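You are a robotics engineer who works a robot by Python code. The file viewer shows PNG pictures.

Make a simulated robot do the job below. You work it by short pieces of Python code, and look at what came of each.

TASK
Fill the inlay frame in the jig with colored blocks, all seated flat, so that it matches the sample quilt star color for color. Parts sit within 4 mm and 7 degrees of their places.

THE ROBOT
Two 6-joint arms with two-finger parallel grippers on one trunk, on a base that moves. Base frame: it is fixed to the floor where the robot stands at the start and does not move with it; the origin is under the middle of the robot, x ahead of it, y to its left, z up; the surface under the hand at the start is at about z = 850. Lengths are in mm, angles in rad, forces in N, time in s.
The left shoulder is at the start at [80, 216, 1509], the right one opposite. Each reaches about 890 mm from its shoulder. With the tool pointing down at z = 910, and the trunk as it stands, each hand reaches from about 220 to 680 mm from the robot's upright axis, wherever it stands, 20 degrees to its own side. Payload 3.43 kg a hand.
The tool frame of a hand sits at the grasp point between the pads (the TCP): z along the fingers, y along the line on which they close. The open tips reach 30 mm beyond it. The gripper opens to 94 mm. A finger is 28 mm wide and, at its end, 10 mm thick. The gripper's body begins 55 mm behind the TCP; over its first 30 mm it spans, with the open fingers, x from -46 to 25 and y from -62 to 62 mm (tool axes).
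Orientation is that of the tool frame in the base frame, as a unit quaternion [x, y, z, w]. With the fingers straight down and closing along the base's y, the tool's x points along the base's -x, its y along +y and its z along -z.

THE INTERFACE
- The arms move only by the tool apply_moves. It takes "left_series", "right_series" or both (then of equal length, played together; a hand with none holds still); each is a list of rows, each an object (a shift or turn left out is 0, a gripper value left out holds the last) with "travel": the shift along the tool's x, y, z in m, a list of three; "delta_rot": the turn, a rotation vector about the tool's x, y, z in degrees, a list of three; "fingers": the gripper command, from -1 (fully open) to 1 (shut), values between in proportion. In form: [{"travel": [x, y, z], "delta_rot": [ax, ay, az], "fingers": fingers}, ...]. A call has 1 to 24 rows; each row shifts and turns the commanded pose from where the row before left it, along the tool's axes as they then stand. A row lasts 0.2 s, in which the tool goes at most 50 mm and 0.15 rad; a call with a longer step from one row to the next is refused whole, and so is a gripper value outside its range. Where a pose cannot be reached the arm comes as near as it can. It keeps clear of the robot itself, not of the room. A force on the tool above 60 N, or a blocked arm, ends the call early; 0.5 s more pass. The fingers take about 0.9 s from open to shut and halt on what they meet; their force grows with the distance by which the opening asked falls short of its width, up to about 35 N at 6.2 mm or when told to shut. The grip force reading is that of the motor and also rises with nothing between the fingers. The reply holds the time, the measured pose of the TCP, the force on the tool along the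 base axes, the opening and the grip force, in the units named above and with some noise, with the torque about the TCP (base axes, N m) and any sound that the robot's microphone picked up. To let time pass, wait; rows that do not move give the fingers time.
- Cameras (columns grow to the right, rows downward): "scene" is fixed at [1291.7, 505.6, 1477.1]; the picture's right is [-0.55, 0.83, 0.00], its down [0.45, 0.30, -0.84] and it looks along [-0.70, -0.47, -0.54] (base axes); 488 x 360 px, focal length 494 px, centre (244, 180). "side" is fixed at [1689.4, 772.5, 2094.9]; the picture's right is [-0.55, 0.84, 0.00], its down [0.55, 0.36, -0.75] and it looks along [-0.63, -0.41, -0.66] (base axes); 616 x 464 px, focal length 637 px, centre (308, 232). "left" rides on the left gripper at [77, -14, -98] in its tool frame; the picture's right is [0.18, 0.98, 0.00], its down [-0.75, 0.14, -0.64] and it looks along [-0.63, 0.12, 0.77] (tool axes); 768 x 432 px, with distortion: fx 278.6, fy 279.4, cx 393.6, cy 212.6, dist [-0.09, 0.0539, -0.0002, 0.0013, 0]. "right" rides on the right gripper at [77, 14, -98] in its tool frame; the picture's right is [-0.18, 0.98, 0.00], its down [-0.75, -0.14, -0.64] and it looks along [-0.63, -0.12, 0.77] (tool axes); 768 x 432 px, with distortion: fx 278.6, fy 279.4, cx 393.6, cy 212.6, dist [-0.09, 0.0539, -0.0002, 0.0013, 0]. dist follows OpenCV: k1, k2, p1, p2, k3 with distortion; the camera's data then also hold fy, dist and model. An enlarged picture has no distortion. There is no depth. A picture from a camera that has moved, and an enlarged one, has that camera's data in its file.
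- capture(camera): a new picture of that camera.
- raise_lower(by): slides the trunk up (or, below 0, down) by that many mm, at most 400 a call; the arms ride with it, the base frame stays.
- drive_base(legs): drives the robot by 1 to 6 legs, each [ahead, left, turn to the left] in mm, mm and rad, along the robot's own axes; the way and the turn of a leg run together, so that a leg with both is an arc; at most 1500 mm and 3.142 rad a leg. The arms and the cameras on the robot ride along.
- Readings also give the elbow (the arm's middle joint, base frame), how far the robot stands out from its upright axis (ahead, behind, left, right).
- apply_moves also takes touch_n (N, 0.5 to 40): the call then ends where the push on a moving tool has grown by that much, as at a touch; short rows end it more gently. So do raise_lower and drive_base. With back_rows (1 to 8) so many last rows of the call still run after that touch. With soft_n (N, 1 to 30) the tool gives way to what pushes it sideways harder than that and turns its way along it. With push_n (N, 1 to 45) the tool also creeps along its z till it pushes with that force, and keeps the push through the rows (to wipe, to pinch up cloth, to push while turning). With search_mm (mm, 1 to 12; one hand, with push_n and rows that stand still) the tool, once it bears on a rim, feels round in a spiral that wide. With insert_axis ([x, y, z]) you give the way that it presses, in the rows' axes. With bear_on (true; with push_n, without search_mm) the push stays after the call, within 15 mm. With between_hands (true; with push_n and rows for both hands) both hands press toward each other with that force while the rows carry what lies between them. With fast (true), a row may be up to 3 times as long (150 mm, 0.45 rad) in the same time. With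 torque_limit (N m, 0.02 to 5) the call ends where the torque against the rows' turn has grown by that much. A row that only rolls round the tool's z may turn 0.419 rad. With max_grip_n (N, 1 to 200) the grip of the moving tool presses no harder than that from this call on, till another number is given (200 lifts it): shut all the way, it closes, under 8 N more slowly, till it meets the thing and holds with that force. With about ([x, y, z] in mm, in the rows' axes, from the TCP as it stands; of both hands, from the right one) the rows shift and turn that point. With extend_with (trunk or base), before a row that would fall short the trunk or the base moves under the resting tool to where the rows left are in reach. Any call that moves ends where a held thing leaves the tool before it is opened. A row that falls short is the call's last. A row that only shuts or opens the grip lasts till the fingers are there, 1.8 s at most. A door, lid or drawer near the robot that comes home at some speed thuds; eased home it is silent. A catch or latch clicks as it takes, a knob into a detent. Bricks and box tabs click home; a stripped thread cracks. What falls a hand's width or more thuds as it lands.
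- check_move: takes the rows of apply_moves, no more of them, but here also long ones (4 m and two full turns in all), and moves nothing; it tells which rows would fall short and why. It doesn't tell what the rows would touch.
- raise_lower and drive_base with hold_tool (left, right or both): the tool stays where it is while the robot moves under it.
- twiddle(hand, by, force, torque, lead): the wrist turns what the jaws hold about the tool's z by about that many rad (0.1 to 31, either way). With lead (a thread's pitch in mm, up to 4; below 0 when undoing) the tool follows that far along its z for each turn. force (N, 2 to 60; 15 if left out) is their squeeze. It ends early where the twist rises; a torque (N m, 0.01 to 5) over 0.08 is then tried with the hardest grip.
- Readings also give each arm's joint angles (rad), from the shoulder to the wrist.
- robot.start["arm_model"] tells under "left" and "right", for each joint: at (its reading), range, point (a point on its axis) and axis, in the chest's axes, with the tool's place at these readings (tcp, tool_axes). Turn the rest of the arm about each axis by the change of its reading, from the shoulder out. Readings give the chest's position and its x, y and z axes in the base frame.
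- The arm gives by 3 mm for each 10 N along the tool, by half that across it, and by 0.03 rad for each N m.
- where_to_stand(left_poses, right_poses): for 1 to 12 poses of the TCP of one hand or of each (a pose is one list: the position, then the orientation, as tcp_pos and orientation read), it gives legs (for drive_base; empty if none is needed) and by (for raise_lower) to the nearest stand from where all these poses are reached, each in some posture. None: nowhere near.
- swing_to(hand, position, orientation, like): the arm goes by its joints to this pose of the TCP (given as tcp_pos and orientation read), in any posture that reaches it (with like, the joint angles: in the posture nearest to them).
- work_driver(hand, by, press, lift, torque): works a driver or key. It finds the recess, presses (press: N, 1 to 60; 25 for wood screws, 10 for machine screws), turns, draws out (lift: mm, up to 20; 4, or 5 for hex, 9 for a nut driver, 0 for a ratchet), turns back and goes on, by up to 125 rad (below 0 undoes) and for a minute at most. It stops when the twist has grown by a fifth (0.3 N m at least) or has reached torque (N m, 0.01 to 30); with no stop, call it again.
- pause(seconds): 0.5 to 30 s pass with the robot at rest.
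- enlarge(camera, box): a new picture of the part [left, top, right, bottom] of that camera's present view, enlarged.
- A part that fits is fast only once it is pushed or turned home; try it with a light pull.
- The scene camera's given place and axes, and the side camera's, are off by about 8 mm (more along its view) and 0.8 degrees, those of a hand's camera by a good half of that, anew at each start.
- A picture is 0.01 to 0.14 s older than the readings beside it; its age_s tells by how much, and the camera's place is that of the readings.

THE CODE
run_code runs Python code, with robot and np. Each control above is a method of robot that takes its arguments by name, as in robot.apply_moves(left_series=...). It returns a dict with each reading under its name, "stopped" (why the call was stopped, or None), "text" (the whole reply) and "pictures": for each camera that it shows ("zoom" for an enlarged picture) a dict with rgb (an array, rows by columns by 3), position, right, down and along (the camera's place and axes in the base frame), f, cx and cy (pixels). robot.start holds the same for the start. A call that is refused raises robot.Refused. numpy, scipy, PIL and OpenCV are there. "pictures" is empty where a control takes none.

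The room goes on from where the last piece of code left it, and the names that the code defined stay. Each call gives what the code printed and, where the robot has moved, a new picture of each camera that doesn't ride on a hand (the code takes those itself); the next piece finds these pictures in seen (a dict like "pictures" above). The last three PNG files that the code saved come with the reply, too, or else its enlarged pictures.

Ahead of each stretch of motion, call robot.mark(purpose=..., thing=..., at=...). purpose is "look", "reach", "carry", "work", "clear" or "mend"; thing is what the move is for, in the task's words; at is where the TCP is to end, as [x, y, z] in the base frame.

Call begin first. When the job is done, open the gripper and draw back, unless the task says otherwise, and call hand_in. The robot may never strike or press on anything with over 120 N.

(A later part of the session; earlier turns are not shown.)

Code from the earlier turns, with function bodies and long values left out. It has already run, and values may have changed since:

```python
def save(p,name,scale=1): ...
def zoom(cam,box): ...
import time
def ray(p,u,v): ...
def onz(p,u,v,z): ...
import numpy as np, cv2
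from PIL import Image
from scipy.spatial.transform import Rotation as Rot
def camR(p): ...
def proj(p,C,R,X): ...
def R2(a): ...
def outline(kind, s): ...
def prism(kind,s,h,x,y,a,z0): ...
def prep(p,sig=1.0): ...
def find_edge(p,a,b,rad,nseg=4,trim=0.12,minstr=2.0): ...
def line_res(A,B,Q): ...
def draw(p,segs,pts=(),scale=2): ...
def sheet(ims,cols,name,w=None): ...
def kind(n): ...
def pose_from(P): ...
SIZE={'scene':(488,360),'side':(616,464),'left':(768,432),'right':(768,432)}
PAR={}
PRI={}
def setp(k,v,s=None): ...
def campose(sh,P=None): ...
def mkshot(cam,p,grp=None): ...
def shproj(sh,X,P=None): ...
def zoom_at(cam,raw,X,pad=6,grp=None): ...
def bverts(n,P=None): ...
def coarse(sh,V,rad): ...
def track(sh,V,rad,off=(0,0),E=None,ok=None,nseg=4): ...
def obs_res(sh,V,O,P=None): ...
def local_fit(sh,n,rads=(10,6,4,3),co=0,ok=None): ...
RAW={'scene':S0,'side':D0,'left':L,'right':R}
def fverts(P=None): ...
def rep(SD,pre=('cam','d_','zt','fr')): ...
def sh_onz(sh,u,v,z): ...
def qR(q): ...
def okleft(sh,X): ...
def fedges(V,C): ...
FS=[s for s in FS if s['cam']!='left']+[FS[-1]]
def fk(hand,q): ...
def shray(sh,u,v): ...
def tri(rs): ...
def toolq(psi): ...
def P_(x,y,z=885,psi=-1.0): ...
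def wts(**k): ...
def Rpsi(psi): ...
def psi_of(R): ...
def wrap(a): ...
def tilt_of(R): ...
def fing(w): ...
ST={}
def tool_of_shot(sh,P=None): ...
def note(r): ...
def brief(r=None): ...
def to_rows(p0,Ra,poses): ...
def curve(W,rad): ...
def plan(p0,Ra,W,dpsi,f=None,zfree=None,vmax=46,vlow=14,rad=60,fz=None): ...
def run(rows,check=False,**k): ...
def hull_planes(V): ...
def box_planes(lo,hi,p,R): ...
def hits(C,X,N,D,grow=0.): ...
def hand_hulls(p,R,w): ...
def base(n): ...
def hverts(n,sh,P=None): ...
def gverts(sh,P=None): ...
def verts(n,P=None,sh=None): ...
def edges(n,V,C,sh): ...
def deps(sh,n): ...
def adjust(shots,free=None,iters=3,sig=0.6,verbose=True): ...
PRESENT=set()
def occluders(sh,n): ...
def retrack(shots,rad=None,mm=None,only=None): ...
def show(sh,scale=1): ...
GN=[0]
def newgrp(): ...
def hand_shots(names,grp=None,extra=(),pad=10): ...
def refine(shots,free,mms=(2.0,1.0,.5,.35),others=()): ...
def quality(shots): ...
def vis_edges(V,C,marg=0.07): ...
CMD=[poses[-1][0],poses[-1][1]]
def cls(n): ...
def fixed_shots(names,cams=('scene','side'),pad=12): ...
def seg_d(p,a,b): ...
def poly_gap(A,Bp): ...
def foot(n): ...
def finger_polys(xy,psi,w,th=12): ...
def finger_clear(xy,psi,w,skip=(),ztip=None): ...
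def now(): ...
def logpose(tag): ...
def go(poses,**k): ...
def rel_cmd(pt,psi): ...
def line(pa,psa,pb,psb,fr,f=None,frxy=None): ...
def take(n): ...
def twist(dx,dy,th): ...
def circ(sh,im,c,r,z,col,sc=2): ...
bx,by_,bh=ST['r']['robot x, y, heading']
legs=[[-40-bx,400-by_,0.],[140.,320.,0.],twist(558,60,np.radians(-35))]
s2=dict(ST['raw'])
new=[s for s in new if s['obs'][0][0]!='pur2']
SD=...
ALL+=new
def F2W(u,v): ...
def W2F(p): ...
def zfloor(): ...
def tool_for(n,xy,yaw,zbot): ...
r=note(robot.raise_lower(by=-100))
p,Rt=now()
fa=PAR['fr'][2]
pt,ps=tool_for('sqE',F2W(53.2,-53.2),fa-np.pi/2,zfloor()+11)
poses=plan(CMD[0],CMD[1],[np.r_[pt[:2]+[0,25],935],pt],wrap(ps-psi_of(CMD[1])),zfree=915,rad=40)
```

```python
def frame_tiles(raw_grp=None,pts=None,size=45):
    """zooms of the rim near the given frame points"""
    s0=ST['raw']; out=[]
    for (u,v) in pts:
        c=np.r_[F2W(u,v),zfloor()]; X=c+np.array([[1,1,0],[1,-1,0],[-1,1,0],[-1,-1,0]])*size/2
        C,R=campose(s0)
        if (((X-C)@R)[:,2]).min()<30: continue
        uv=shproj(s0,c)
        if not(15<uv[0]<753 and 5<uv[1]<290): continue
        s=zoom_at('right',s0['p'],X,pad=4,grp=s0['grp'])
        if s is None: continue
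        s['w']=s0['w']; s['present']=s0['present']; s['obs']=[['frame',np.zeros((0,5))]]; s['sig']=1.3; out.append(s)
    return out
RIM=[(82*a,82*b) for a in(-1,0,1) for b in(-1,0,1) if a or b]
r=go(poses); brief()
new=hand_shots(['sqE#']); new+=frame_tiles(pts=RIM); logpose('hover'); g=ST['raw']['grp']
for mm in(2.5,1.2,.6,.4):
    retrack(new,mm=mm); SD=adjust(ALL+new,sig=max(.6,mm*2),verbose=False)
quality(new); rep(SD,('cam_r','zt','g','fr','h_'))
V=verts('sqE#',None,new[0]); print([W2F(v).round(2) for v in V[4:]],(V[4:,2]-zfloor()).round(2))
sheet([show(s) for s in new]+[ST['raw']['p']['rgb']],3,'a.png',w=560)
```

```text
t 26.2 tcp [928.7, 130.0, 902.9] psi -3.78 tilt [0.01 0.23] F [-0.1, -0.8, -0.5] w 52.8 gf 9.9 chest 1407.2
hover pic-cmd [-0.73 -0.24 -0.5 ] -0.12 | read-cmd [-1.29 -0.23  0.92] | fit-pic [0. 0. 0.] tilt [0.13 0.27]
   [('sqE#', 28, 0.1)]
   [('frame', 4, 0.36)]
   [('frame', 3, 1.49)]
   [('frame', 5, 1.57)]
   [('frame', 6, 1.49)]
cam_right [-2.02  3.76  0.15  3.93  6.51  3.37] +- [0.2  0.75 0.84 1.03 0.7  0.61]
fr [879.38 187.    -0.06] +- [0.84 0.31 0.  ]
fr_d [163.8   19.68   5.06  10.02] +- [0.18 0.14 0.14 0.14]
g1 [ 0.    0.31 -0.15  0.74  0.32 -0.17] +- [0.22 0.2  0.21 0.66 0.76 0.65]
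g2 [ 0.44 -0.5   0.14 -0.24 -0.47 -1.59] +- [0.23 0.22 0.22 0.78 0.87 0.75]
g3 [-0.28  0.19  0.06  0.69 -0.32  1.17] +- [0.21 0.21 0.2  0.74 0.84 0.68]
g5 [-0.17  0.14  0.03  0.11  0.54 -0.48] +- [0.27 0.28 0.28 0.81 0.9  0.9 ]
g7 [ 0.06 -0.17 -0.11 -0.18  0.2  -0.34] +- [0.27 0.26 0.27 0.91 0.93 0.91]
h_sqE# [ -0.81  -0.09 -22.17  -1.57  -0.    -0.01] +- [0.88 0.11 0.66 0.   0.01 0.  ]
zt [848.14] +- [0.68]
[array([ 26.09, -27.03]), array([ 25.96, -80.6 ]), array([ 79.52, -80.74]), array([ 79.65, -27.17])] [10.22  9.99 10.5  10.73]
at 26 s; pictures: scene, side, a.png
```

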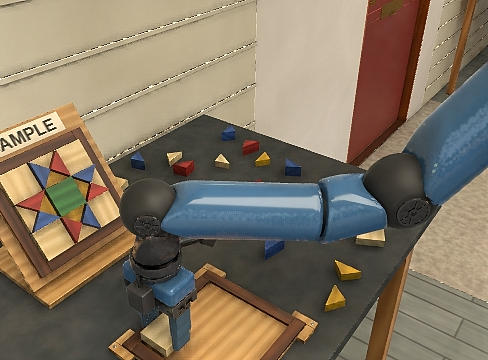

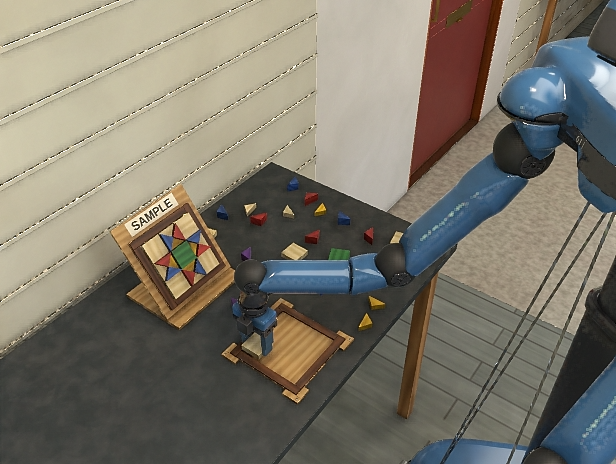

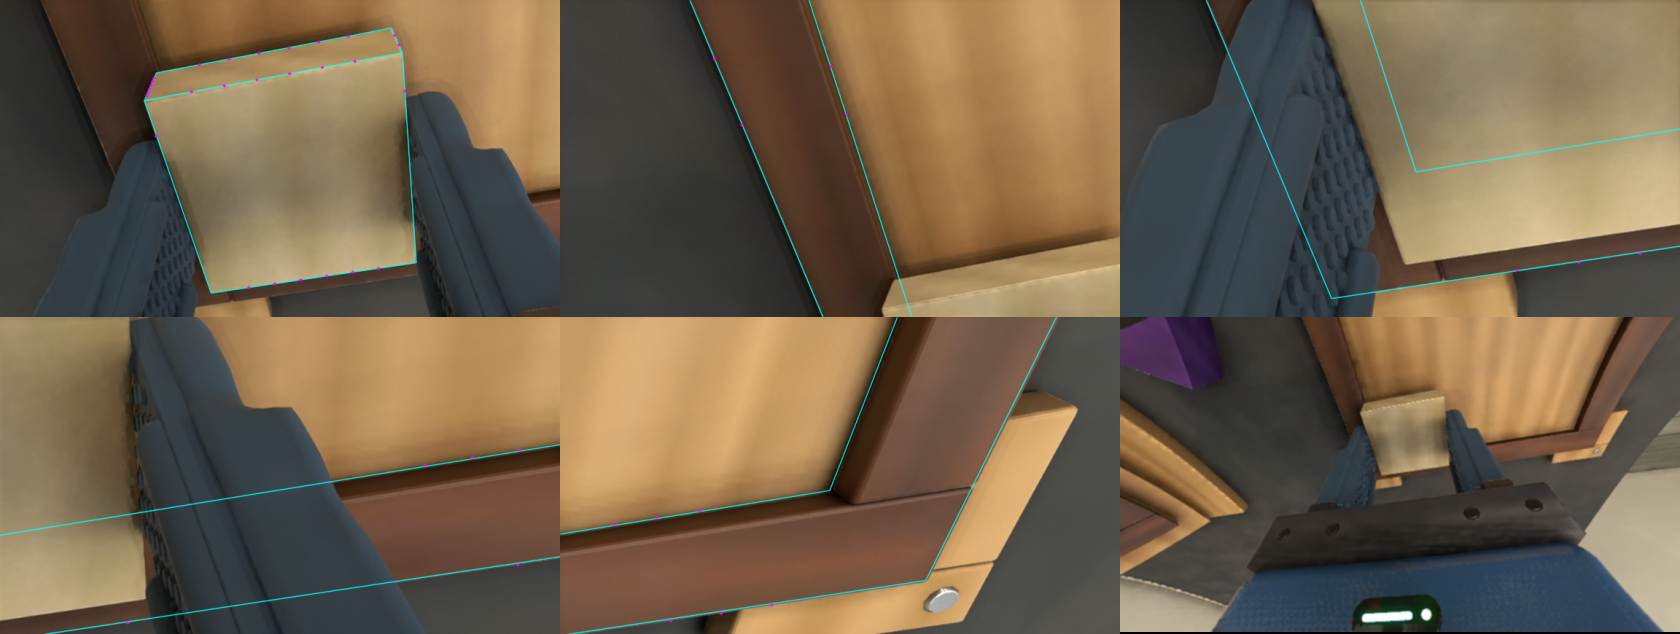

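```python
lib7=r'''
def fverts_cam(P,sh):
    P=P or PAR; x,y,a=P['fr']; s,w,hf,hw=P['fr_d']; z=P['zt'][0]; r=P['fr_r'][0]; C,R=campose(sh,P); V=[]
    for k in range(4):
        n=np.array([np.cos(a+k*np.pi/2),np.sin(a+k*np.pi/2)]); t=np.array([-n[1],n[0]]); cu=n@(C[:2]-[x,y]); cz=C[2]-z
        def sil(u,sg):   # outline of the rounded top edge at u; sg=+1 outer edge, -1 inner edge
            d=np.array([cu-u,cz-hw]); d/=np.linalg.norm(d); m=np.array([sg*abs(d[1]),abs(d[0])])
            return np.array([u-sg*r,hw-r])+r*m
        for (u,h),L in((sil(s/2,-1),s/2),((s/2,hf),s/2),(sil(s/2+w,1),s/2+w)):
            for e in(-1,1): V.append(np.r_[n*u+t*e*L+[x,y],z+h])
    return np.array(V)
def fedges_cam(sh):
    x,y,a=PAR['fr']; s,w,hf,hw=PAR['fr_d']; C,R=campose(sh); E=[]; cz=C[2]-PAR['zt'][0]
    for k in range(4):
        cu=np.array([np.cos(a+k*np.pi/2),np.sin(a+k*np.pi/2)])@(C[:2]-[x,y]); f=(cu-s/2)/cz
        if f>0.03: E.append((6*k,6*k+1))
        if f<-0.05: E.append((6*k+2,6*k+3))
        if (cu-s/2-w)/cz<-0.03: E.append((6*k+4,6*k+5))
    return E
def verts(n,P=None,sh=None):
    if n=='frame': return fverts(P) if sh is None else fverts_cam(P,sh)
    if n=='fing': return gverts(sh,P)
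    if '#' in n: return hverts(n,sh or ST['raw'],P)
    return bverts(n,P)
def edges(n,V,C,sh):
    if n=='frame': return fedges_cam(sh)
    if n=='fing': return [(0,1),(4,5),(5,6)]+([(1,2)] if sh['w']>40 else [])
    return vis_edges(V,C)
_deps=deps
def deps(sh,n): return _deps(sh,n)+(['fr_r'] if n=='frame' else [])
def track2(sh,V,mm,E,H,seg=34,trim=1.6):
    C,R=campose(sh); p=sh['p']; Hh,W=p['rgb'].shape[:2]; out=[]
    for i,j in E:
        A,Bv=V[i],V[j]; Lm=np.linalg.norm(Bv-A); tr=min(trim/Lm,.2); ts=np.linspace(tr,1-tr,200); X=A+ts[:,None]*(Bv-A)
        dep=(X-C)@R[:,2]; uv=proj(p,C,R,X); m=(dep>15)&(uv[:,0]>8)&(uv[:,0]<W-8)&(uv[:,1]>8)&(uv[:,1]<Hh-8)
        if m.sum()<4: continue
        X,uv,dep=X[m],uv[m],dep[m]; s=np.linalg.norm(uv-uv[0],axis=1); n=int(np.clip(round(s[-1]/seg),1,14))
        if s[-1]<10: continue
        ks=np.searchsorted(s,np.linspace(0,s[-1],n+1)).clip(0,len(s)-1)
        for a,b in zip(ks,ks[1:]):
            if b<=a: continue
            if any(hits(C,X[k],N,D,g) for N,D,g in H for k in(a,(a+b)//2,b)): continue
            rad=max(2.5,mm*p['f']/dep[(a+b)//2])
            for q,st,t in find_edge(p,uv[a],uv[b],rad,nseg=1,trim=0,minstr=1.5): out.append((i,j,q[0],q[1],st))
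    return np.array(out).reshape(-1,5)
def occluders(sh,n):
    H=[]
    if sh['cam']=='right':
        g=0.35 if '#' not in n else -0.6
        if 'w' in sh: H+=[(N,D,g if k%3==0 and k<6 else .35) for k,(N,D) in enumerate(hand_hulls(*tool_of_shot(sh),sh['w']))]
    elif sh.get('hand') is not None: H+=[(N,D,3) for N,D in hand_hulls(*sh['hand'])]
    for m in sh.get('present',()):
        if m!=n and not('#' in m and sh['cam']!='right'):
            V=verts(m,None,sh)
            if np.linalg.norm(V.mean(0)-verts(n,None,sh).mean(0))<220: H.append(hull_planes(V)+(0.25,))
    if '@' in n or '#' in n:
        x,y,a=PAR['fr']; s,w,hf,hw=PAR['fr_d']; z=PAR['zt'][0]
        for k in range(4): H.append(box_planes([s/2,-s/2-w,0],[s/2+w,s/2+w,hw],np.array([x,y,z]),Rot.from_euler('z',a+k*np.pi/2).as_matrix())+(0.25,))
    return H
def retrack(shots,rad=None,mm=.4,only=None):
    for sh in shots:
        C,R=campose(sh)
        for o in sh['obs']:
            n=o[0]
            if only is not None and n not in only: continue
            V=verts(n,None,sh)
            if n=='fing':
                o[1]=track(sh,V,max(2.5,mm*sh['p']['f']/130),E=edges(n,V,C,sh),nseg=2); continue
            if 'ok' in sh: o[1]=track(sh,V,3,E=edges(n,V,C,sh),ok=sh['ok'],nseg=12); continue
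            o[1]=track2(sh,V,mm,edges(n,V,C,sh),occluders(sh,n),seg=34 if sh['cam'] in('left','right') else 20)
def show(sh,scale=1):
    segs=[];pts=[]; C,R=campose(sh)
    for n,O in sh['obs']:
        V=verts(n,None,sh)
        for i,j in edges(n,V,C,sh):
            X=V[i]+np.linspace(0,1,30)[:,None]*(V[j]-V[i]); X=X[(X-C)@R[:,2]>25]
            if len(X)>1: segs.append(tuple(shproj(sh,X[[0,-1]])))
        pts+=list(O[:,2:4])
    return draw(sh['p'],segs,pts,scale)
'''
open('lib7.py','w').write(lib7); exec(lib7)
setp('fr_r',[.7],[.5])
ALL+=new
t0=time.time()
FR=[s for s in ALL if s['obs'][0][0]=='frame']
for mm in(.8,.5,.4):
    retrack(FR,mm=mm); retrack(new[:1],mm=mm); SD=adjust(ALL,sig=.6,iters=2)
print(time.time()-t0)
quality(new); rep(SD,('cam_r','zt','g','fr','h_','d_'))
V=verts('sqE#',None,new[0]); print([W2F(v).round(2) for v in V[4:]],(V[4:,2]-zfloor()).round(2))
sheet([show(s) for s in new],2,'a.png',w=768)
```

```text
n 2481 median 0.175 p90 0.69
n 2481 median 0.173 p90 0.66
n 2481 median 0.169 p90 0.65
5.558221340179443
   [('sqE#', 35, 0.07)]
   [('frame', 24, 0.11)]
   [('frame', 11, 1.21)]
   [('frame', 8, 1.65)]
   [('frame', 40, 1.08)]
cam_right [-2.01  3.95  0.27  4.33  6.8   3.  ] +- [0.19 0.73 0.77 0.86 0.64 0.52]
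d_blue [52.87 25.72] +- [0.1  0.05]
d_cre [52.91 15.56] +- [0.1  0.06]
d_green [53.43 25.8 ] +- [0.06 0.07]
d_red [52.64 25.72] +- [0.12 0.05]
d_sq [53.55 15.62] +- [0.05 0.05]
d_yel [52.91 15.58] +- [0.1  0.05]
fr [879.28 187.03  -0.06] +- [0.85 0.29 0.  ]
fr_d [163.67  19.81   5.07  10.1 ] +- [0.16 0.14 0.13 0.13]
fr_r [0.33] +- [0.36]
g1 [ 0.01  0.38 -0.1   0.74  0.19 -0.41] +- [0.21 0.19 0.2  0.6  0.73 0.56]
g2 [ 0.47 -0.53  0.25 -0.04 -0.49 -1.7 ] +- [0.23 0.22 0.2  0.73 0.84 0.67]
g3 [-0.3   0.19  0.11  0.83 -0.63  1.11] +- [0.21 0.2  0.18 0.68 0.8  0.61]
g5 [-0.27  0.15  0.06  0.07  0.87 -0.72] +- [0.27 0.28 0.28 0.81 0.88 0.88]
g7 [ 0.14 -0.22 -0.35 -0.22  0.44 -0.  ] +- [0.26 0.25 0.2  0.75 0.89 0.76]
h_sqE# [ -0.68  -0.1  -22.07  -1.57  -0.    -0.01] +- [0.87 0.08 0.58 0.   0.01 0.  ]
zt [848.3] +- [0.59]
[array([ 26.35, -27.13]), array([ 26.2 , -80.68]), array([ 79.75, -80.84]), array([ 79.91, -27.29])] [ 9.9   9.74 10.18 10.34]
at 26 s; pictures: a.png
```

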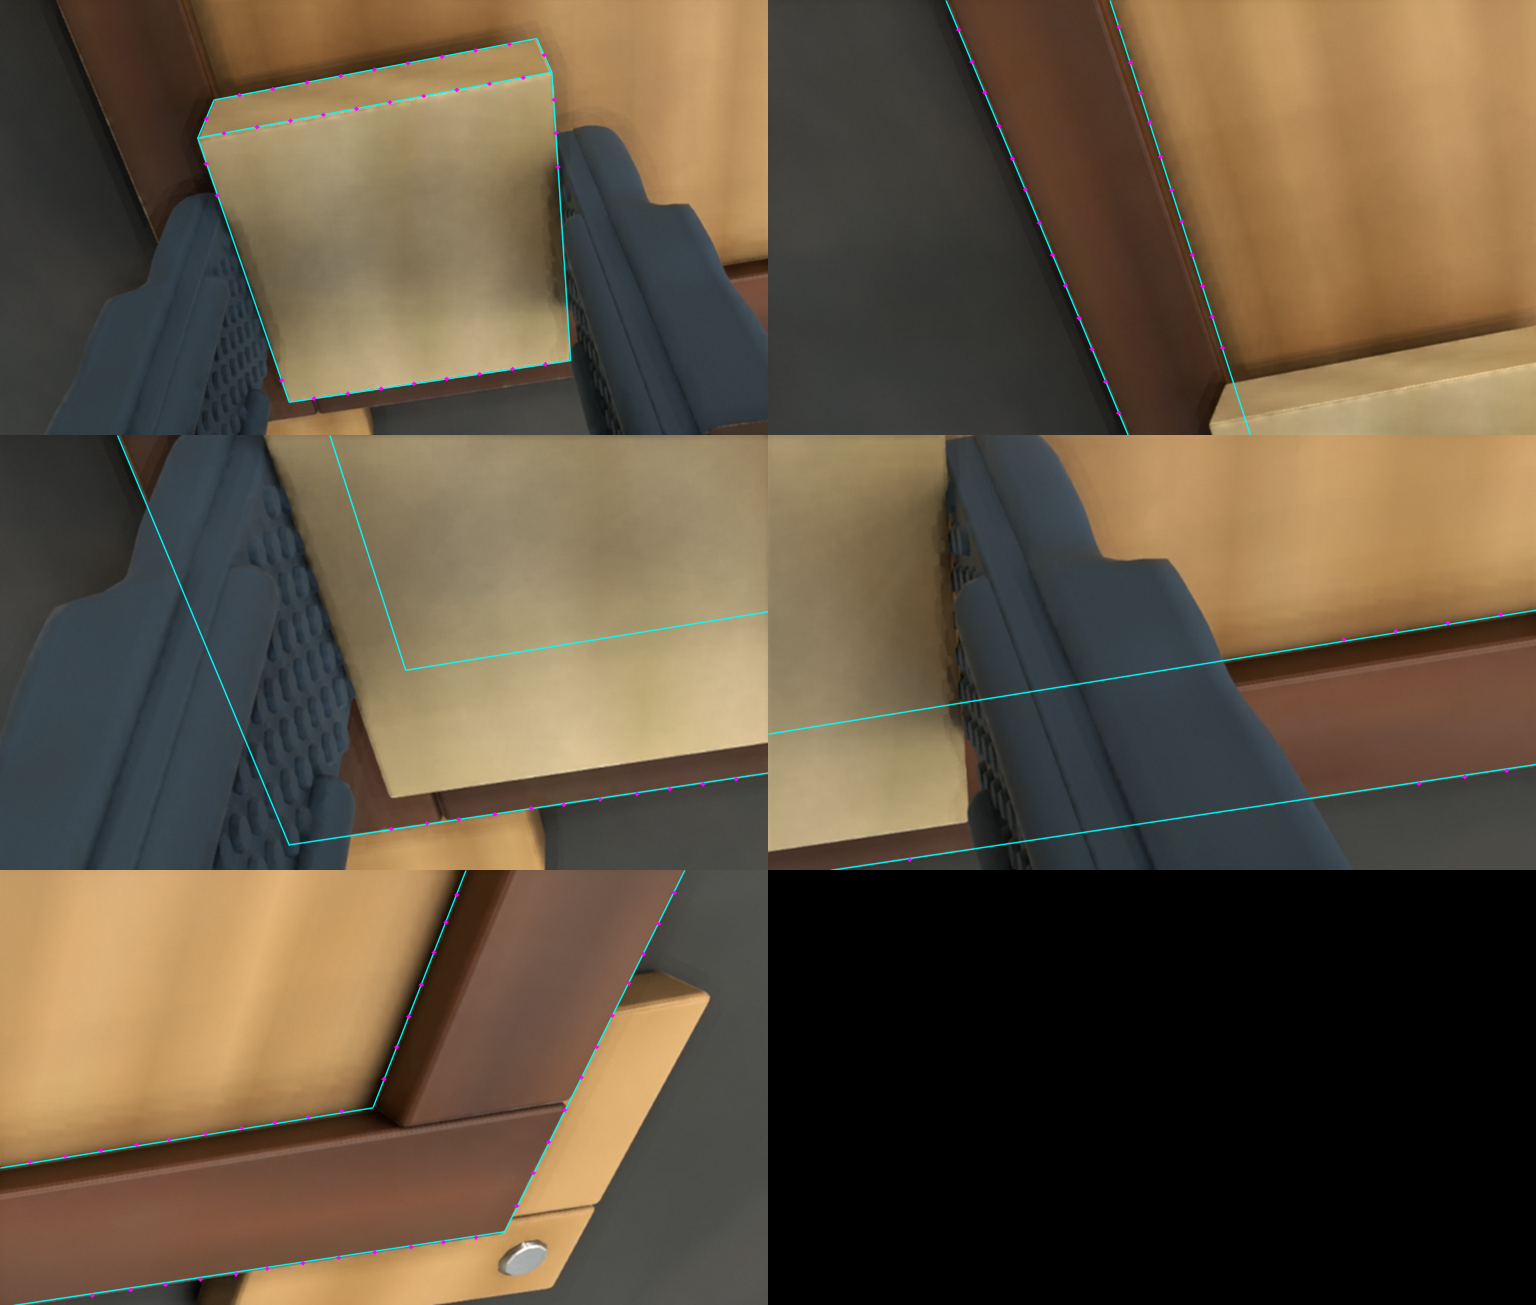

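```python
PRI['fr_d']=(np.array([163.7,20,5,10.]),np.array([5,5,1,1.]))
for mm in(.5,.4):
    retrack(FR,mm=mm); SD=adjust(ALL,sig=.6,iters=2)
quality(new); rep(SD,('cam_r','zt','g7','fr','h_'))
def held_report(n):
    V=verts(n+'#',None,ST['raw']); k=len(V)//2
    print('held',[W2F(v).round(2).tolist() for v in V[k:]],'bottom over floor',(V[k:,2]-zfloor()).round(2),'tips over floor',round(now()[0][2]-30-zfloor(),2))
held_report('sqE')
```

```text
n 2482 median 0.163 p90 0.65
n 2489 median 0.161 p90 0.66
   [('sqE#', 35, 0.06)]
   [('frame', 24, 0.07)]
   [('frame', 11, 0.93)]
   [('frame', 8, 1.79)]
   [('frame', 40, 0.39)]
cam_right [-1.94  4.19  0.55  3.99  6.83  2.87] +- [0.19 0.73 0.77 0.86 0.64 0.51]
fr [879.87 187.17  -0.06] +- [0.84 0.29 0.  ]
fr_d [163.2   19.81   6.3   11.47] +- [0.18 0.13 0.16 0.28]
fr_r [0.71] +- [0.46]
g7 [ 0.21 -0.04  0.24  0.12 -0.26  0.52] +- [0.26 0.25 0.2  0.74 0.88 0.75]
h_sqE# [ -0.35  -0.08 -21.98  -1.57  -0.    -0.01] +- [0.87 0.08 0.58 0.   0.01 0.  ]
zt [848.19] +- [0.59]
held [[26.3, -27.04], [26.19, -80.54], [79.69, -80.66], [79.8, -27.16]] bottom over floor [9.49 9.32 9.82 9.99] tips over floor 17.26
at 26 s; pictures: none, as the robot has not moved
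```

```python
def held_pose(n):
    V=verts(n+'#',None,ST['raw']); k=len(V)//2; Bt=V[k:]
    if k==4: c=Bt.mean(0); d=Bt[1]-Bt[0]; yaw=np.arctan2(d[1],d[0])
    else: c=(Bt[0]+Bt[2])/2; d=Bt[2]-Bt[0]; yaw=np.arctan2(d[1],d[0])-np.pi/2
    return np.r_[c[:2],Bt[:,2].mean()],yaw
def cmd_for(n,uv,yaw_f,zb):
    """commanded pose that brings held block n to frame point uv, frame yaw yaw_f, bottom zb over the floor"""
    c,yaw=held_pose(n); p,Rt=now(); dy=wrap(PAR['fr'][2]+yaw_f-yaw)
    t=np.r_[F2W(*uv)+R2(dy)@(p[:2]-c[:2]), p[2]+zfloor()+zb-c[2]]
    return CMD[0]+(t-p), Rpsi(psi_of(CMD[1])+dy)
def look_frame(n=None,extra=(),rim=RIM,full=False):
    new=hand_shots(([n+'#'] if n else [])+list(extra)); new+=frame_tiles(pts=rim); g=ST['raw']['grp']
    fr=[s for s in new if '#' not in s['obs'][0][0]]; hs=[s for s in new if '#' in s['obs'][0][0]]
    if fr: refine(fr,lambda k:k==g,mms=(1.5,.7,.4))
    if hs: refine(hs,lambda k:k.startswith('h_'),mms=(1.2,.6,.35))
    return new
way=[((53.3,-53.8),5.5),((53.6,-53.9),2.5),((54.3,-54.3),1.0),((54.4,-54.4),0.1),((54.4,-54.4),-0.5)]
poses=[cmd_for('sqE',uv,-np.pi/2,z)+(None,) for uv,z in way]
r=go(poses,touch_n=4); brief()
new=look_frame('sqE'); logpose('down'); quality(new); held_report('sqE'); print(PAR['h_sqE#'].round(3))
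```

```text
t 27.5 tcp [928.8, 129.9, 891.3] psi -3.78 tilt [0.   0.11] F [-0.1, 1.0, 3.2] w 52.8 gf 10.3 chest 1407.3
down pic-cmd [-2.23  0.18  0.52] -0.29 | read-cmd [-2.56  0.31 -0.53] | fit-pic [ 0.95  0.01 -0.02] tilt [0.01 0.19]
   [('sqE#', 35, 0.19)]
   [('frame', 24, 0.38)]
   [('frame', 11, 0.17)]
   [('frame', 9, 0.12)]
   [('frame', 31, 0.38)]
held [[27.0, -27.27], [26.81, -80.77], [80.31, -80.95], [80.49, -27.46]] bottom over floor [-0.07 -0.13  0.39  0.45] tips over floor 7.83
[ -0.275  -0.086 -22.055  -1.571  -0.002  -0.008]
at 28 s; pictures: scene, side, 204_zoom.png, 205_zoom.png, 206_zoom.png
```

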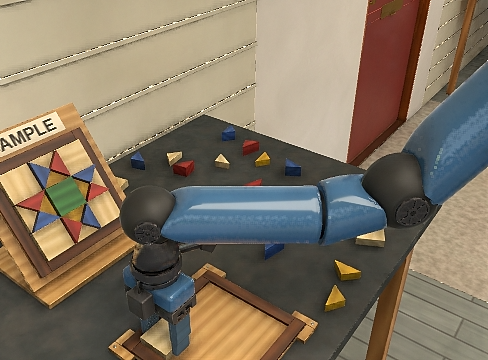

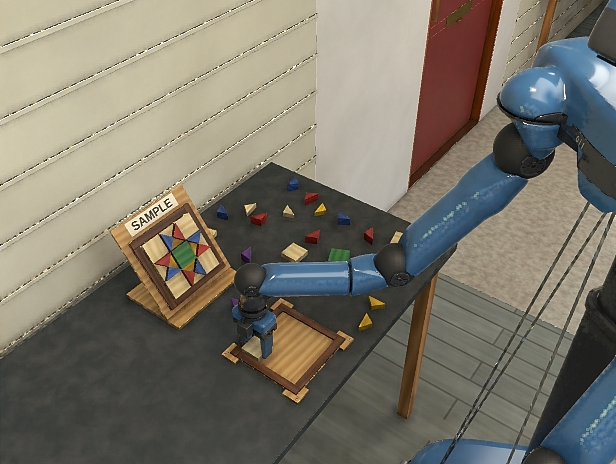

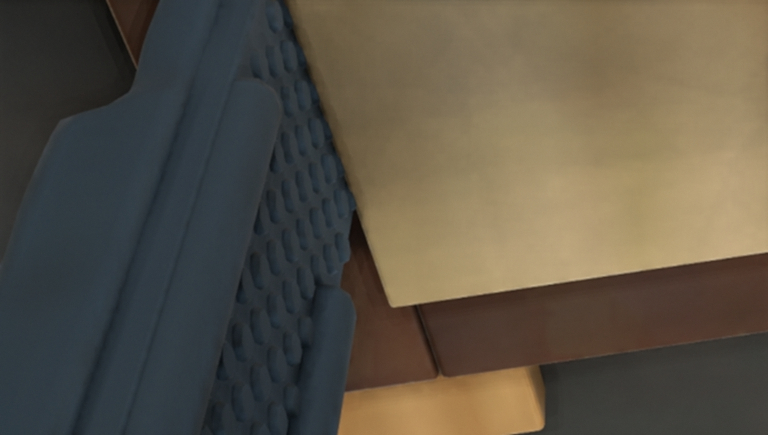

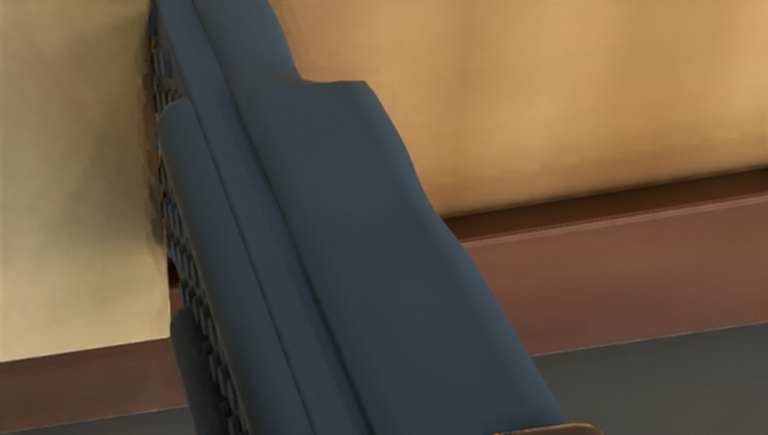

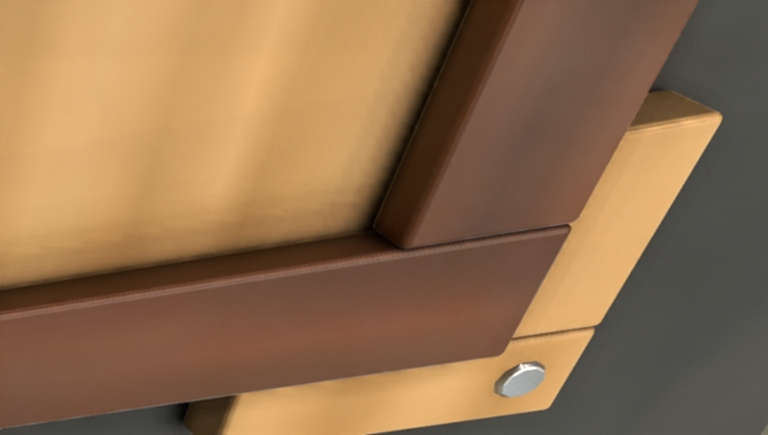

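```python
def newgrp():
    GN[0]+=1; k='g%d'%GN[0]; setp(k,np.zeros(6),[.7,.7,.6,1.3,1.3,1.5]); return k
for k in PRI:
    if k[0]=='g' and k[1:].isdigit(): PRI[k]=(np.zeros(6),np.array([.7,.7,.6,1.3,1.3,1.5]))
ALL+=new
SD=adjust(ALL,iters=3); rep(SD,('cam_r','zt','g','fr','h_')); held_report('sqE')
def placed(n,uv,yaw_f):
    setp('b_'+n+'@',[*F2W(*uv),PAR['fr'][2]+yaw_f],[1.5,1.5,.04]); PRESENT.discard(n+'#'); PRESENT.add(n+'@')
def check_loose(n):
    """re-measure a loose block with the fixed cameras; returns the shift seen by each"""
    out=[]
    for s in fixed_shots([n]):
        keep=PAR['b_'+n].copy(); refine([s],lambda k:k=='b_'+n,mms=(2.,1.,.6)); O=s['obs'][0][1]
        out.append((s['cam'],len(O),(PAR['b_'+n]-keep).round(2).tolist(),round(float(np.median(abs(obs_res(s,verts(n),O)))),2) if len(O) else None)); PAR['b_'+n]=keep
    return out
print(check_loose('sqC'))
b=PAR['b_sqC']; print(b,np.degrees(b[2]),[ (k,finger_clear(b,b[2]+k*np.pi/2,68,['sqC'])) for k in(0,1)])
```

```text
n 2599 median 0.162 p90 0.63
cam_right [-1.94  4.37  0.74  3.8   7.29  2.38] +- [0.22 0.78 0.83 0.94 0.8  0.56]
fr [879.72 187.09  -0.06] +- [0.97 0.4  0.  ]
fr_d [162.96  19.91   6.46  11.43] +- [0.2  0.11 0.14 0.28]
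fr_r [0.69] +- [0.46]
g1 [-0.13  0.32 -0.58  0.57  0.52 -0.8 ] +- [0.39 0.36 0.32 0.75 0.95 0.7 ]
g2 [ 0.82 -0.71  0.07  0.24  0.59 -1.79] +- [0.45 0.43 0.31 0.9  1.09 0.85]
g3 [-0.28  0.04 -0.16  0.78 -0.75  0.83] +- [0.41 0.4  0.29 0.83 1.03 0.78]
g5 [-0.66  0.24  0.33 -0.45  0.65 -0.77] +- [0.51 0.57 0.51 1.07 1.18 1.23]
g7 [-0.08  0.01  0.36 -0.03  0.53  0.61] +- [0.43 0.4  0.3  0.95 1.13 0.95]
g8 [ 0.6  -0.01 -0.09  0.18 -0.89  0.17] +- [0.43 0.4  0.3  0.95 1.16 0.98]
h_sqE# [ -0.09  -0.08 -21.93  -1.57  -0.    -0.01] +- [0.97 0.07 0.58 0.   0.01 0.  ]
zt [848.28] +- [0.64]
held [[27.0, -27.23], [26.82, -80.69], [80.28, -80.87], [80.46, -27.41]] bottom over floor [-0.13 -0.18  0.26  0.32] tips over floor 7.59
[('scene', 32, [0.01, 0.01, -0.0], 0.25), ('side', 10, [-0.36, -1.07, 0.05], 0.66)]
[514.41610926 295.45423373  -1.14961633] -65.86816369177733 [(0, [(np.float64(39.5), 'cre3'), (np.float64(65.2), 'sqD'), (np.float64(68.9), 'yel3')]), (1, [(np.float64(45.7), 'cre3'), (np.float64(84.8), 'yel3'), (np.float64(89.4), 'green')])]
at 28 s; pictures: 208_zoom.png, 209_zoom.png
```

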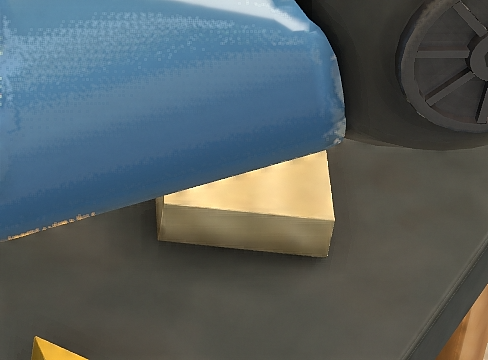

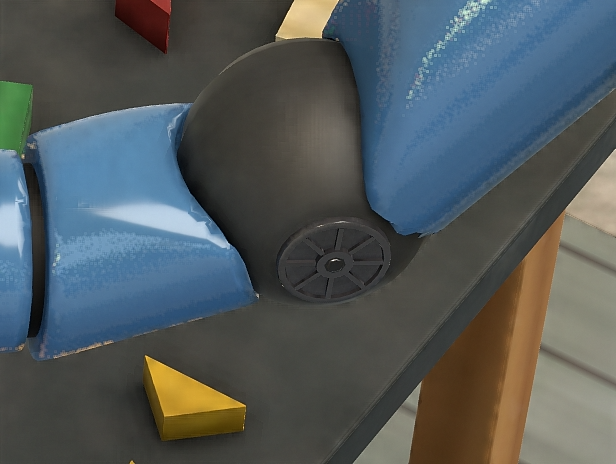

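```python
ZT=932.   # travel height of the TCP
def grasp_of(n,k):
    """TCP xy and psi for block n; k picks the side (squares 0..3, triangles 0: apex to +y, 1: apex to -y)"""
    b=PAR['b_'+n]
    if kind(n)=='sq': return b[:2].copy(),wrap(b[2]+k*np.pi/2)
    s=PAR['d_'+cls(n)][0]
    return b[:2]+R2(b[2])@[s/4,0],wrap(b[2]-np.pi/2+k*np.pi)
def shoulder():
    r=ST['r']; return np.array(r['chest position'])+np.array(r['chest axes']).T@[79.6,-215.7,0]
def q7(xy,psi):
    d=np.array(xy[:2])-shoulder()[:2]; return wrap(np.arctan2(d[1],d[0])-psi)
def turn(xy_a,psi_a,xy_b,psi_b):
    """turn of the hand that keeps the wrist roll inside its range"""
    da=np.array(xy_a[:2])-shoulder()[:2]; db=np.array(xy_b[:2])-shoulder()[:2]
    darm=wrap(np.arctan2(db[1],db[0])-np.arctan2(da[1],da[0]))
    assert abs(q7(xy_b,psi_b))<2.95,('wrist roll',q7(xy_b,psi_b))
    return darm-(q7(xy_b,psi_b)-q7(xy_a,psi_a))
def hop(pa,Ra,pb,psi,f=None,zt_=None,via=(),zfree=None,fz=None):
    z=zt_ or ZT; d=pb[:2]-pa[:2]; L_=np.linalg.norm(d); u=d/max(L_,1e-6)
    ua=u if not len(via) else (np.array(via[0])-pa[:2])/np.linalg.norm(np.array(via[0])-pa[:2])
    ub=u if not len(via) else (pb[:2]-np.array(via[-1]))/np.linalg.norm(pb[:2]-np.array(via[-1]))
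    W=[np.r_[pa[:2],z]]+[np.r_[v,z] for v in via]+[np.r_[pb[:2],z],pb]
    return plan(pa,Ra,W,turn(pa,psi_of(Ra),pb,psi),f=f,zfree=zfree if zfree is not None else z-14,rad=45,vlow=20,fz=fz)
def hover_pick(n,k):
    xy,psi=grasp_of(n,k); return np.r_[xy,PAR['zt'][0]+PAR['d_'+cls(n)][1]+30+13],psi
def wopen(n): return 70 if kind(n)=='sq' else 44
def wgrip(n): return 53.5 if kind(n)=='sq' else 26.4
THING={'sq':'cream square block','cre':'cream triangle block','yel':'yellow triangle block','red':'red triangle block','blue':'blue triangle block','green':'green square block'}
def release(n,uv,yaw_f,pre=(),dw=5.5):
    robot.mark(purpose='clear',thing=THING[cls(n)],at=CMD[0].tolist())
    last=pre[-1][:2] if len(pre) else tuple(CMD)
    r=go(list(pre)+[(last[0],last[1],fing(wgrip(n)+dw))]); placed(n,uv,yaw_f); return r
def reach(n,k,via=(),w=None,check=False,zt_=None):
    pb,psi=hover_pick(n,k); poses=hop(CMD[0],CMD[1],pb,psi,f=fing(w or wopen(n)),via=via,zt_=zt_)
    res=robot.check_move(right_series=to_rows(CMD[0],CMD[1],poses)[:24])['text']
    if check or res!='every row is in reach': print(len(poses),res); return False
    robot.mark(purpose='reach',thing=THING[cls(n)],at=(pb-[0,0,20]).tolist())
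    go(poses); brief(); return True
def near_loose(n,cnt=5):
    s0=ST['raw']; C,Rr=campose(s0); out=[]
    for m in PRESENT:
        if m==n or '@' in m or '#' in m or m.startswith('pur'): continue
        X=verts(m).mean(0)
        if (X-C)@Rr[:,2]<40: continue
        uv=shproj(s0,X)
        if 20<uv[0]<748 and 10<uv[1]<235: out.append((np.linalg.norm(X-C),m))
    return [m for d,m in sorted(out)[:cnt]]
def look_pick(n):
    new=hand_shots([n],pad=16); g=ST['raw']['grp']; others=near_loose(n)
    new+=hand_shots(others,grp=g); keep=PAR['b_'+n].copy()
    refine(new,lambda k:k==g,mms=(2.5,1.2,.6)); refine(new,lambda k:k==g or k=='b_'+n,mms=(.6,.4),others=[s for s in ALL if s['obs'][0][0]==n])
    logpose('hover'); quality(new); print('shift of',n,(PAR['b_'+n]-keep).round(2))
    sheet([show(new[0]),ST['raw']['p']['rgb']],2,'a.png',w=600); return new
pre=[cmd_for('sqE',(54.65,-54.6),-np.pi/2,0.0)+(None,)]
r=release('sqE',(54.5,-54.5),-np.pi/2,pre); brief()
if reach('sqC',1): new=look_pick('sqC')
```

```text
t 28.2 tcp [930.6, 128.1, 892.4] psi -3.21 tilt [ 0.11 -0.  ] F [-0.8, 0.4, 3.5] w 58.7 gf 0.1 chest 1407.2
t 31.3 tcp [514.1, 293.7, 905.7] psi 24.24 tilt [-0.27  0.18] F [0.2, -0.6, 0.3] w 70.0 gf 0.2 chest 1407.2
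hover pic-cmd [-0.23 -1.56 -1.7 ] 0.12 | read-cmd [-0.32 -1.75 -1.17] | fit-pic [-0.21  1.55  0.65] tilt [-0.22  0.19]
   [('sqC', 40, 0.36)]
   [('green', 55, 0.66)]
shift of sqC [ 0.04 -0.03  0.  ]
at 31 s; pictures: scene, side, a.png
```

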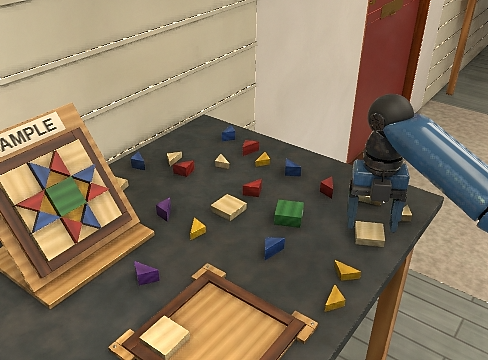

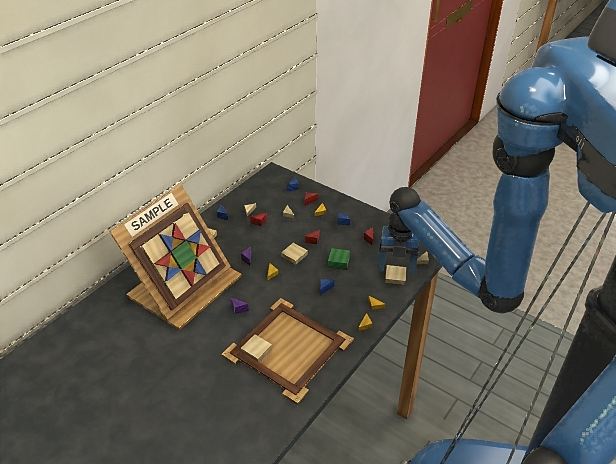

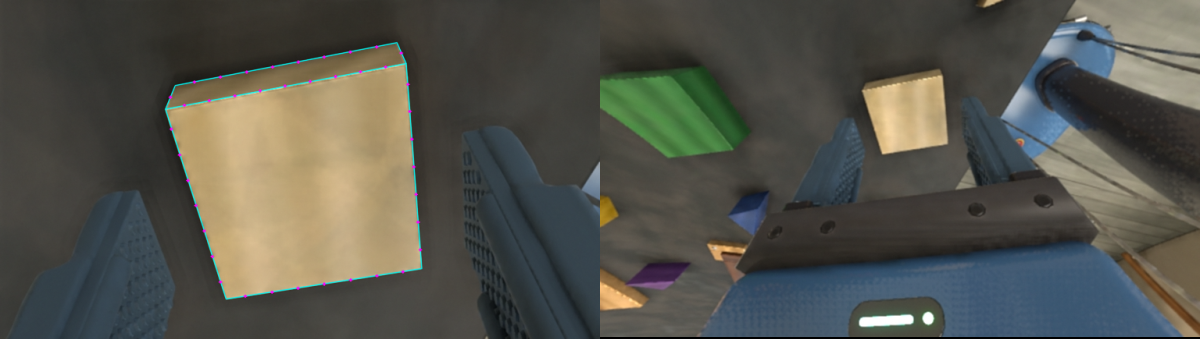

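```python
ALL+=new
def placed_pose(n):
    b=PAR['b_'+n+'@']; return W2F(b).round(2).tolist(),round(float(np.degrees(wrap(b[2]-PAR['fr'][2]))),2)
def fixed_check(ns,cams=('scene','side')):
    S=fixed_shots([m+'@' for m in ns],cams=cams); keep={m:PAR['b_'+m+'@'].copy() for m in ns}
    for cam in cams:
        Sc=[s for s in S if s['cam']==cam]
        if not Sc: continue
        refine(Sc,lambda k:k.endswith('@'),mms=(1.2,.7,.5)); print(cam,[(m,placed_pose(m)) for m in ns]); quality(Sc)
        for m in ns: PAR['b_'+m+'@']=keep[m].copy()
    return S
S=fixed_check(['sqE'])
def grip(n,k,tip,force=12):
    xy,psi=grasp_of(n,k); pc,ps=rel_cmd([xy[0],xy[1],PAR['zt'][0]+30+tip],psi)
    poses=line(CMD[0],psi_of(CMD[1]),pc,ps,[.35,.72,.93,1],frxy=[.6,1,1,1]); poses.append((pc,Rpsi(ps),1.0))
    r=go(poses,max_grip_n=force); brief()
    d=PAR['d_'+cls(n)]; yaw=wrap(PAR['b_'+n][2]-psi); t=R2(-psi)@(PAR['b_'+n][:2]-xy)
    setp('h_'+n+'#',[t[0],t[1],d[1]-30-tip,yaw,0,0],[2,1,1.0,.03,.01,.02]); PRESENT.discard(n); PRESENT.add(n+'#')
    return abs(ST['w']-wgrip(n))<3.5 and not r.get('stopped')
def carry(n,uv,yaw_f,zb,via=(),check=False,zt_=None):
    pb,psi=tool_for(n,F2W(*uv),PAR['fr'][2]+yaw_f,zfloor()+zb); psi=wrap(psi)
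    poses=hop(CMD[0],CMD[1],pb,psi,via=via,zt_=zt_)
    res=robot.check_move(right_series=to_rows(CMD[0],CMD[1],poses)[:24])['text']
    if check or res!='every row is in reach': print(len(poses),res); return False
    robot.mark(purpose='carry',thing=THING[cls(n)],at=(pb-[0,0,zb]).tolist())
    go(poses); brief(); return True
def look_place(n,ns=()):
    """camera pose from the rim and placed blocks, then the held block"""
    new=hand_shots([n+'#'] if n else []); g=ST['raw']['grp']; s0=ST['raw']; C,Rr=campose(s0)
    vis=[]
    for m in PRESENT:
        if '@' in m:
            X=verts(m).mean(0); uv=shproj(s0,X)
            if (X-C)@Rr[:,2]>40 and 0<uv[0]<768 and 0<uv[1]<262: vis.append(m)
    ps=hand_shots(vis,grp=g,pad=6) if vis else []; ST['raw']=s0
    fr=frame_tiles(pts=RIM)
    refine(fr,lambda k:k==g,mms=(2.2,1.,.5))
    if ps: refine(fr+ps,lambda k:k==g or k.endswith('@'),mms=(.6,.4,.3))
    if new: refine(new,lambda k:k.startswith('h_'),mms=(1.5,.7,.35))
    logpose('frame'); print([(o[0],len(o[1]),round(float(np.median(abs(obs_res(s,verts(o[0],None,s),o[1])))),2)) for s in new+fr+ps for o in s['obs'] if len(o[1])])
    print([(m[:-1],placed_pose(m[:-1])) for m in sorted(vis)])
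    if n: held_report(n); print('in hand',PAR['h_'+n+'#'].round(3))
    ST['last']=new+fr+ps; return new+fr+ps
def overview(name='a.png',box=(200,0,600,280),scale=1.4):
    s=mkshot('right',zoom('right',list(box)),ST['raw']['grp']); s['w']=ST['w']
    s['obs']=[[m,np.zeros((0,5))] for m in PRESENT if '@' in m or '#' in m]+[['frame',np.zeros((0,5))]]
    Image.fromarray(cv2.resize(s['p']['rgb'],None,fx=scale,fy=scale,interpolation=cv2.INTER_CUBIC)).save(name); return s
if grip('sqC',1,9.0) and carry('sqC',(53.3,53.3),-np.pi/2,10):
    new=look_place('sqC'); overview()
```

```text
scene [('sqE', ([55.31, -54.81], -89.86))]
   [('sqE@', 38, 0.24)]
side [('sqE', ([55.35, -54.86], -89.77))]
   [('sqE@', 28, 0.12)]
t 34.2 tcp [513.4, 293.8, 888.2] psi 24.24 tilt [-0.38  0.15] F [-0.9, -0.2, 0.2] w 52.9 gf 10.8 chest 1407.2
t 37.4 tcp [934.9, 236.1, 903.2] psi -3.67 tilt [-0.11  0.12] F [-1.1, -0.4, 0.2] w 52.8 gf 10.0 chest 1407.2
frame pic-cmd [-1.47 -0.11  0.14] -0.01 | read-cmd [-1.34 -0.87 -0.54] | fit-pic [ 0.03  1.31 -0.72] tilt [-0.07  0.07]
[('sqC#', 34, 0.11), ('frame', 22, 0.69), ('frame', 13, 0.14), ('frame', 23, 0.66), ('frame', 4, 0.37), ('frame', 7, 0.54), ('sqE@', 55, 0.49)]
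[('sqE', ([54.17, -53.94], -89.73))]
held [[25.62, 81.07], [25.62, 27.62], [79.07, 27.61], [79.08, 81.07]] bottom over floor [8.71 8.74 9.26 9.22] tips over floor 18.42
in hand [  0.411  -0.103 -23.852  -1.571  -0.003  -0.01 ]
at 37 s; pictures: scene, side, a.png
```

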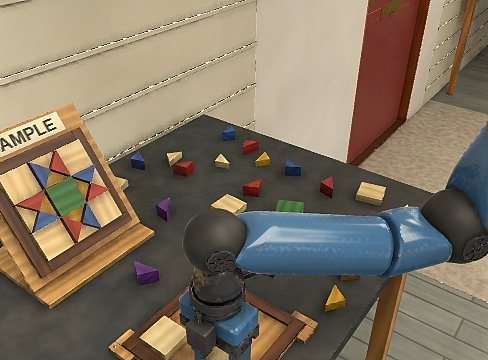

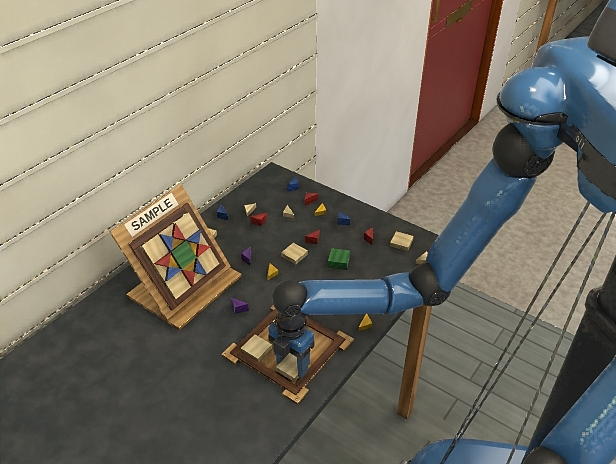

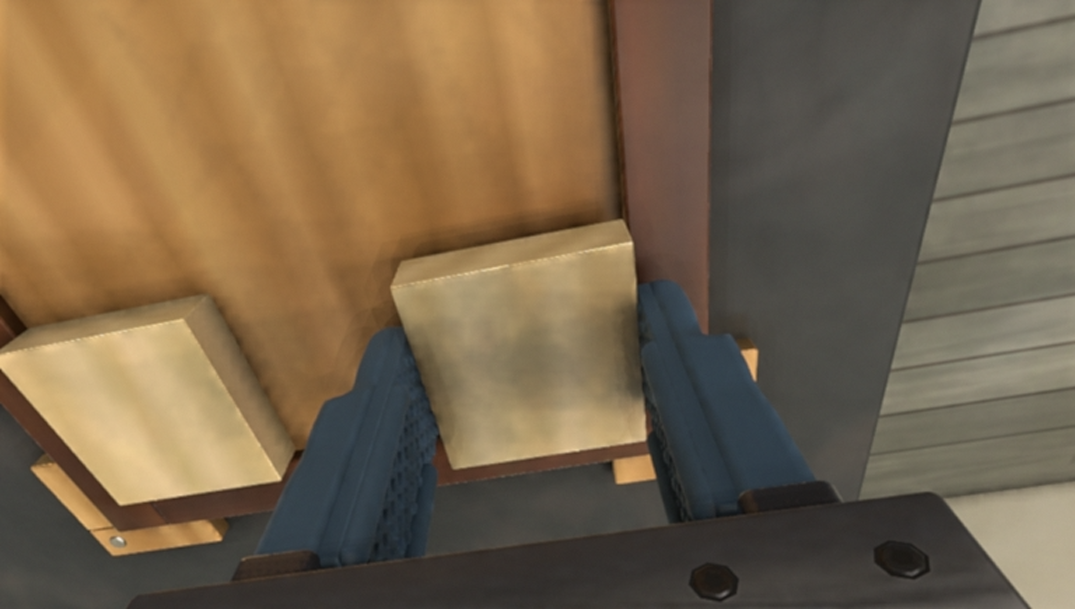

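```python
cur=new
olds=[s for s in FS if s['cam'] in('scene','side')]
ims=[]
for s in [olds[1],olds[0],olds[3],olds[6],olds[5]]:
    p=s['p']; raw=RAW[s['cam']]; k=p['f']/raw['f']; W,H=SIZE[s['cam']]
    x0=raw['cx']-p['cx']/k; y0=raw['cy']-p['cy']/k
    q=zoom(s['cam'],[float(max(0,x0)),float(max(0,y0)),float(min(W,x0+W/k)),float(min(H,y0+H/k))]); print(p['f'],q['f'],p['cx'],q['cx'],p['cy'],q['cy'])
    d=(q['rgb'].astype(float)/q['rgb'].mean()-p['rgb'].astype(float)/p['rgb'].mean())*150+128
    ims+=[q['rgb'],d.clip(0,255).astype(np.uint8)]
sheet(ims[:2]+ims[6:],2,'a.png',w=616)
```

```text
3823.2 3823.2 739.6 739.6 -486.9 -486.9
3826.1 3826.1 463.5 463.5 -221.5 -221.5
3821.2 3821.2 116.5 116.5 -414.8 -414.8
2967.3 2967.3 916.9 916.9 -720.0 -720.0
2967.3 2967.3 454.9 454.9 -397.8 -397.8
at 37 s; pictures: a.png
```

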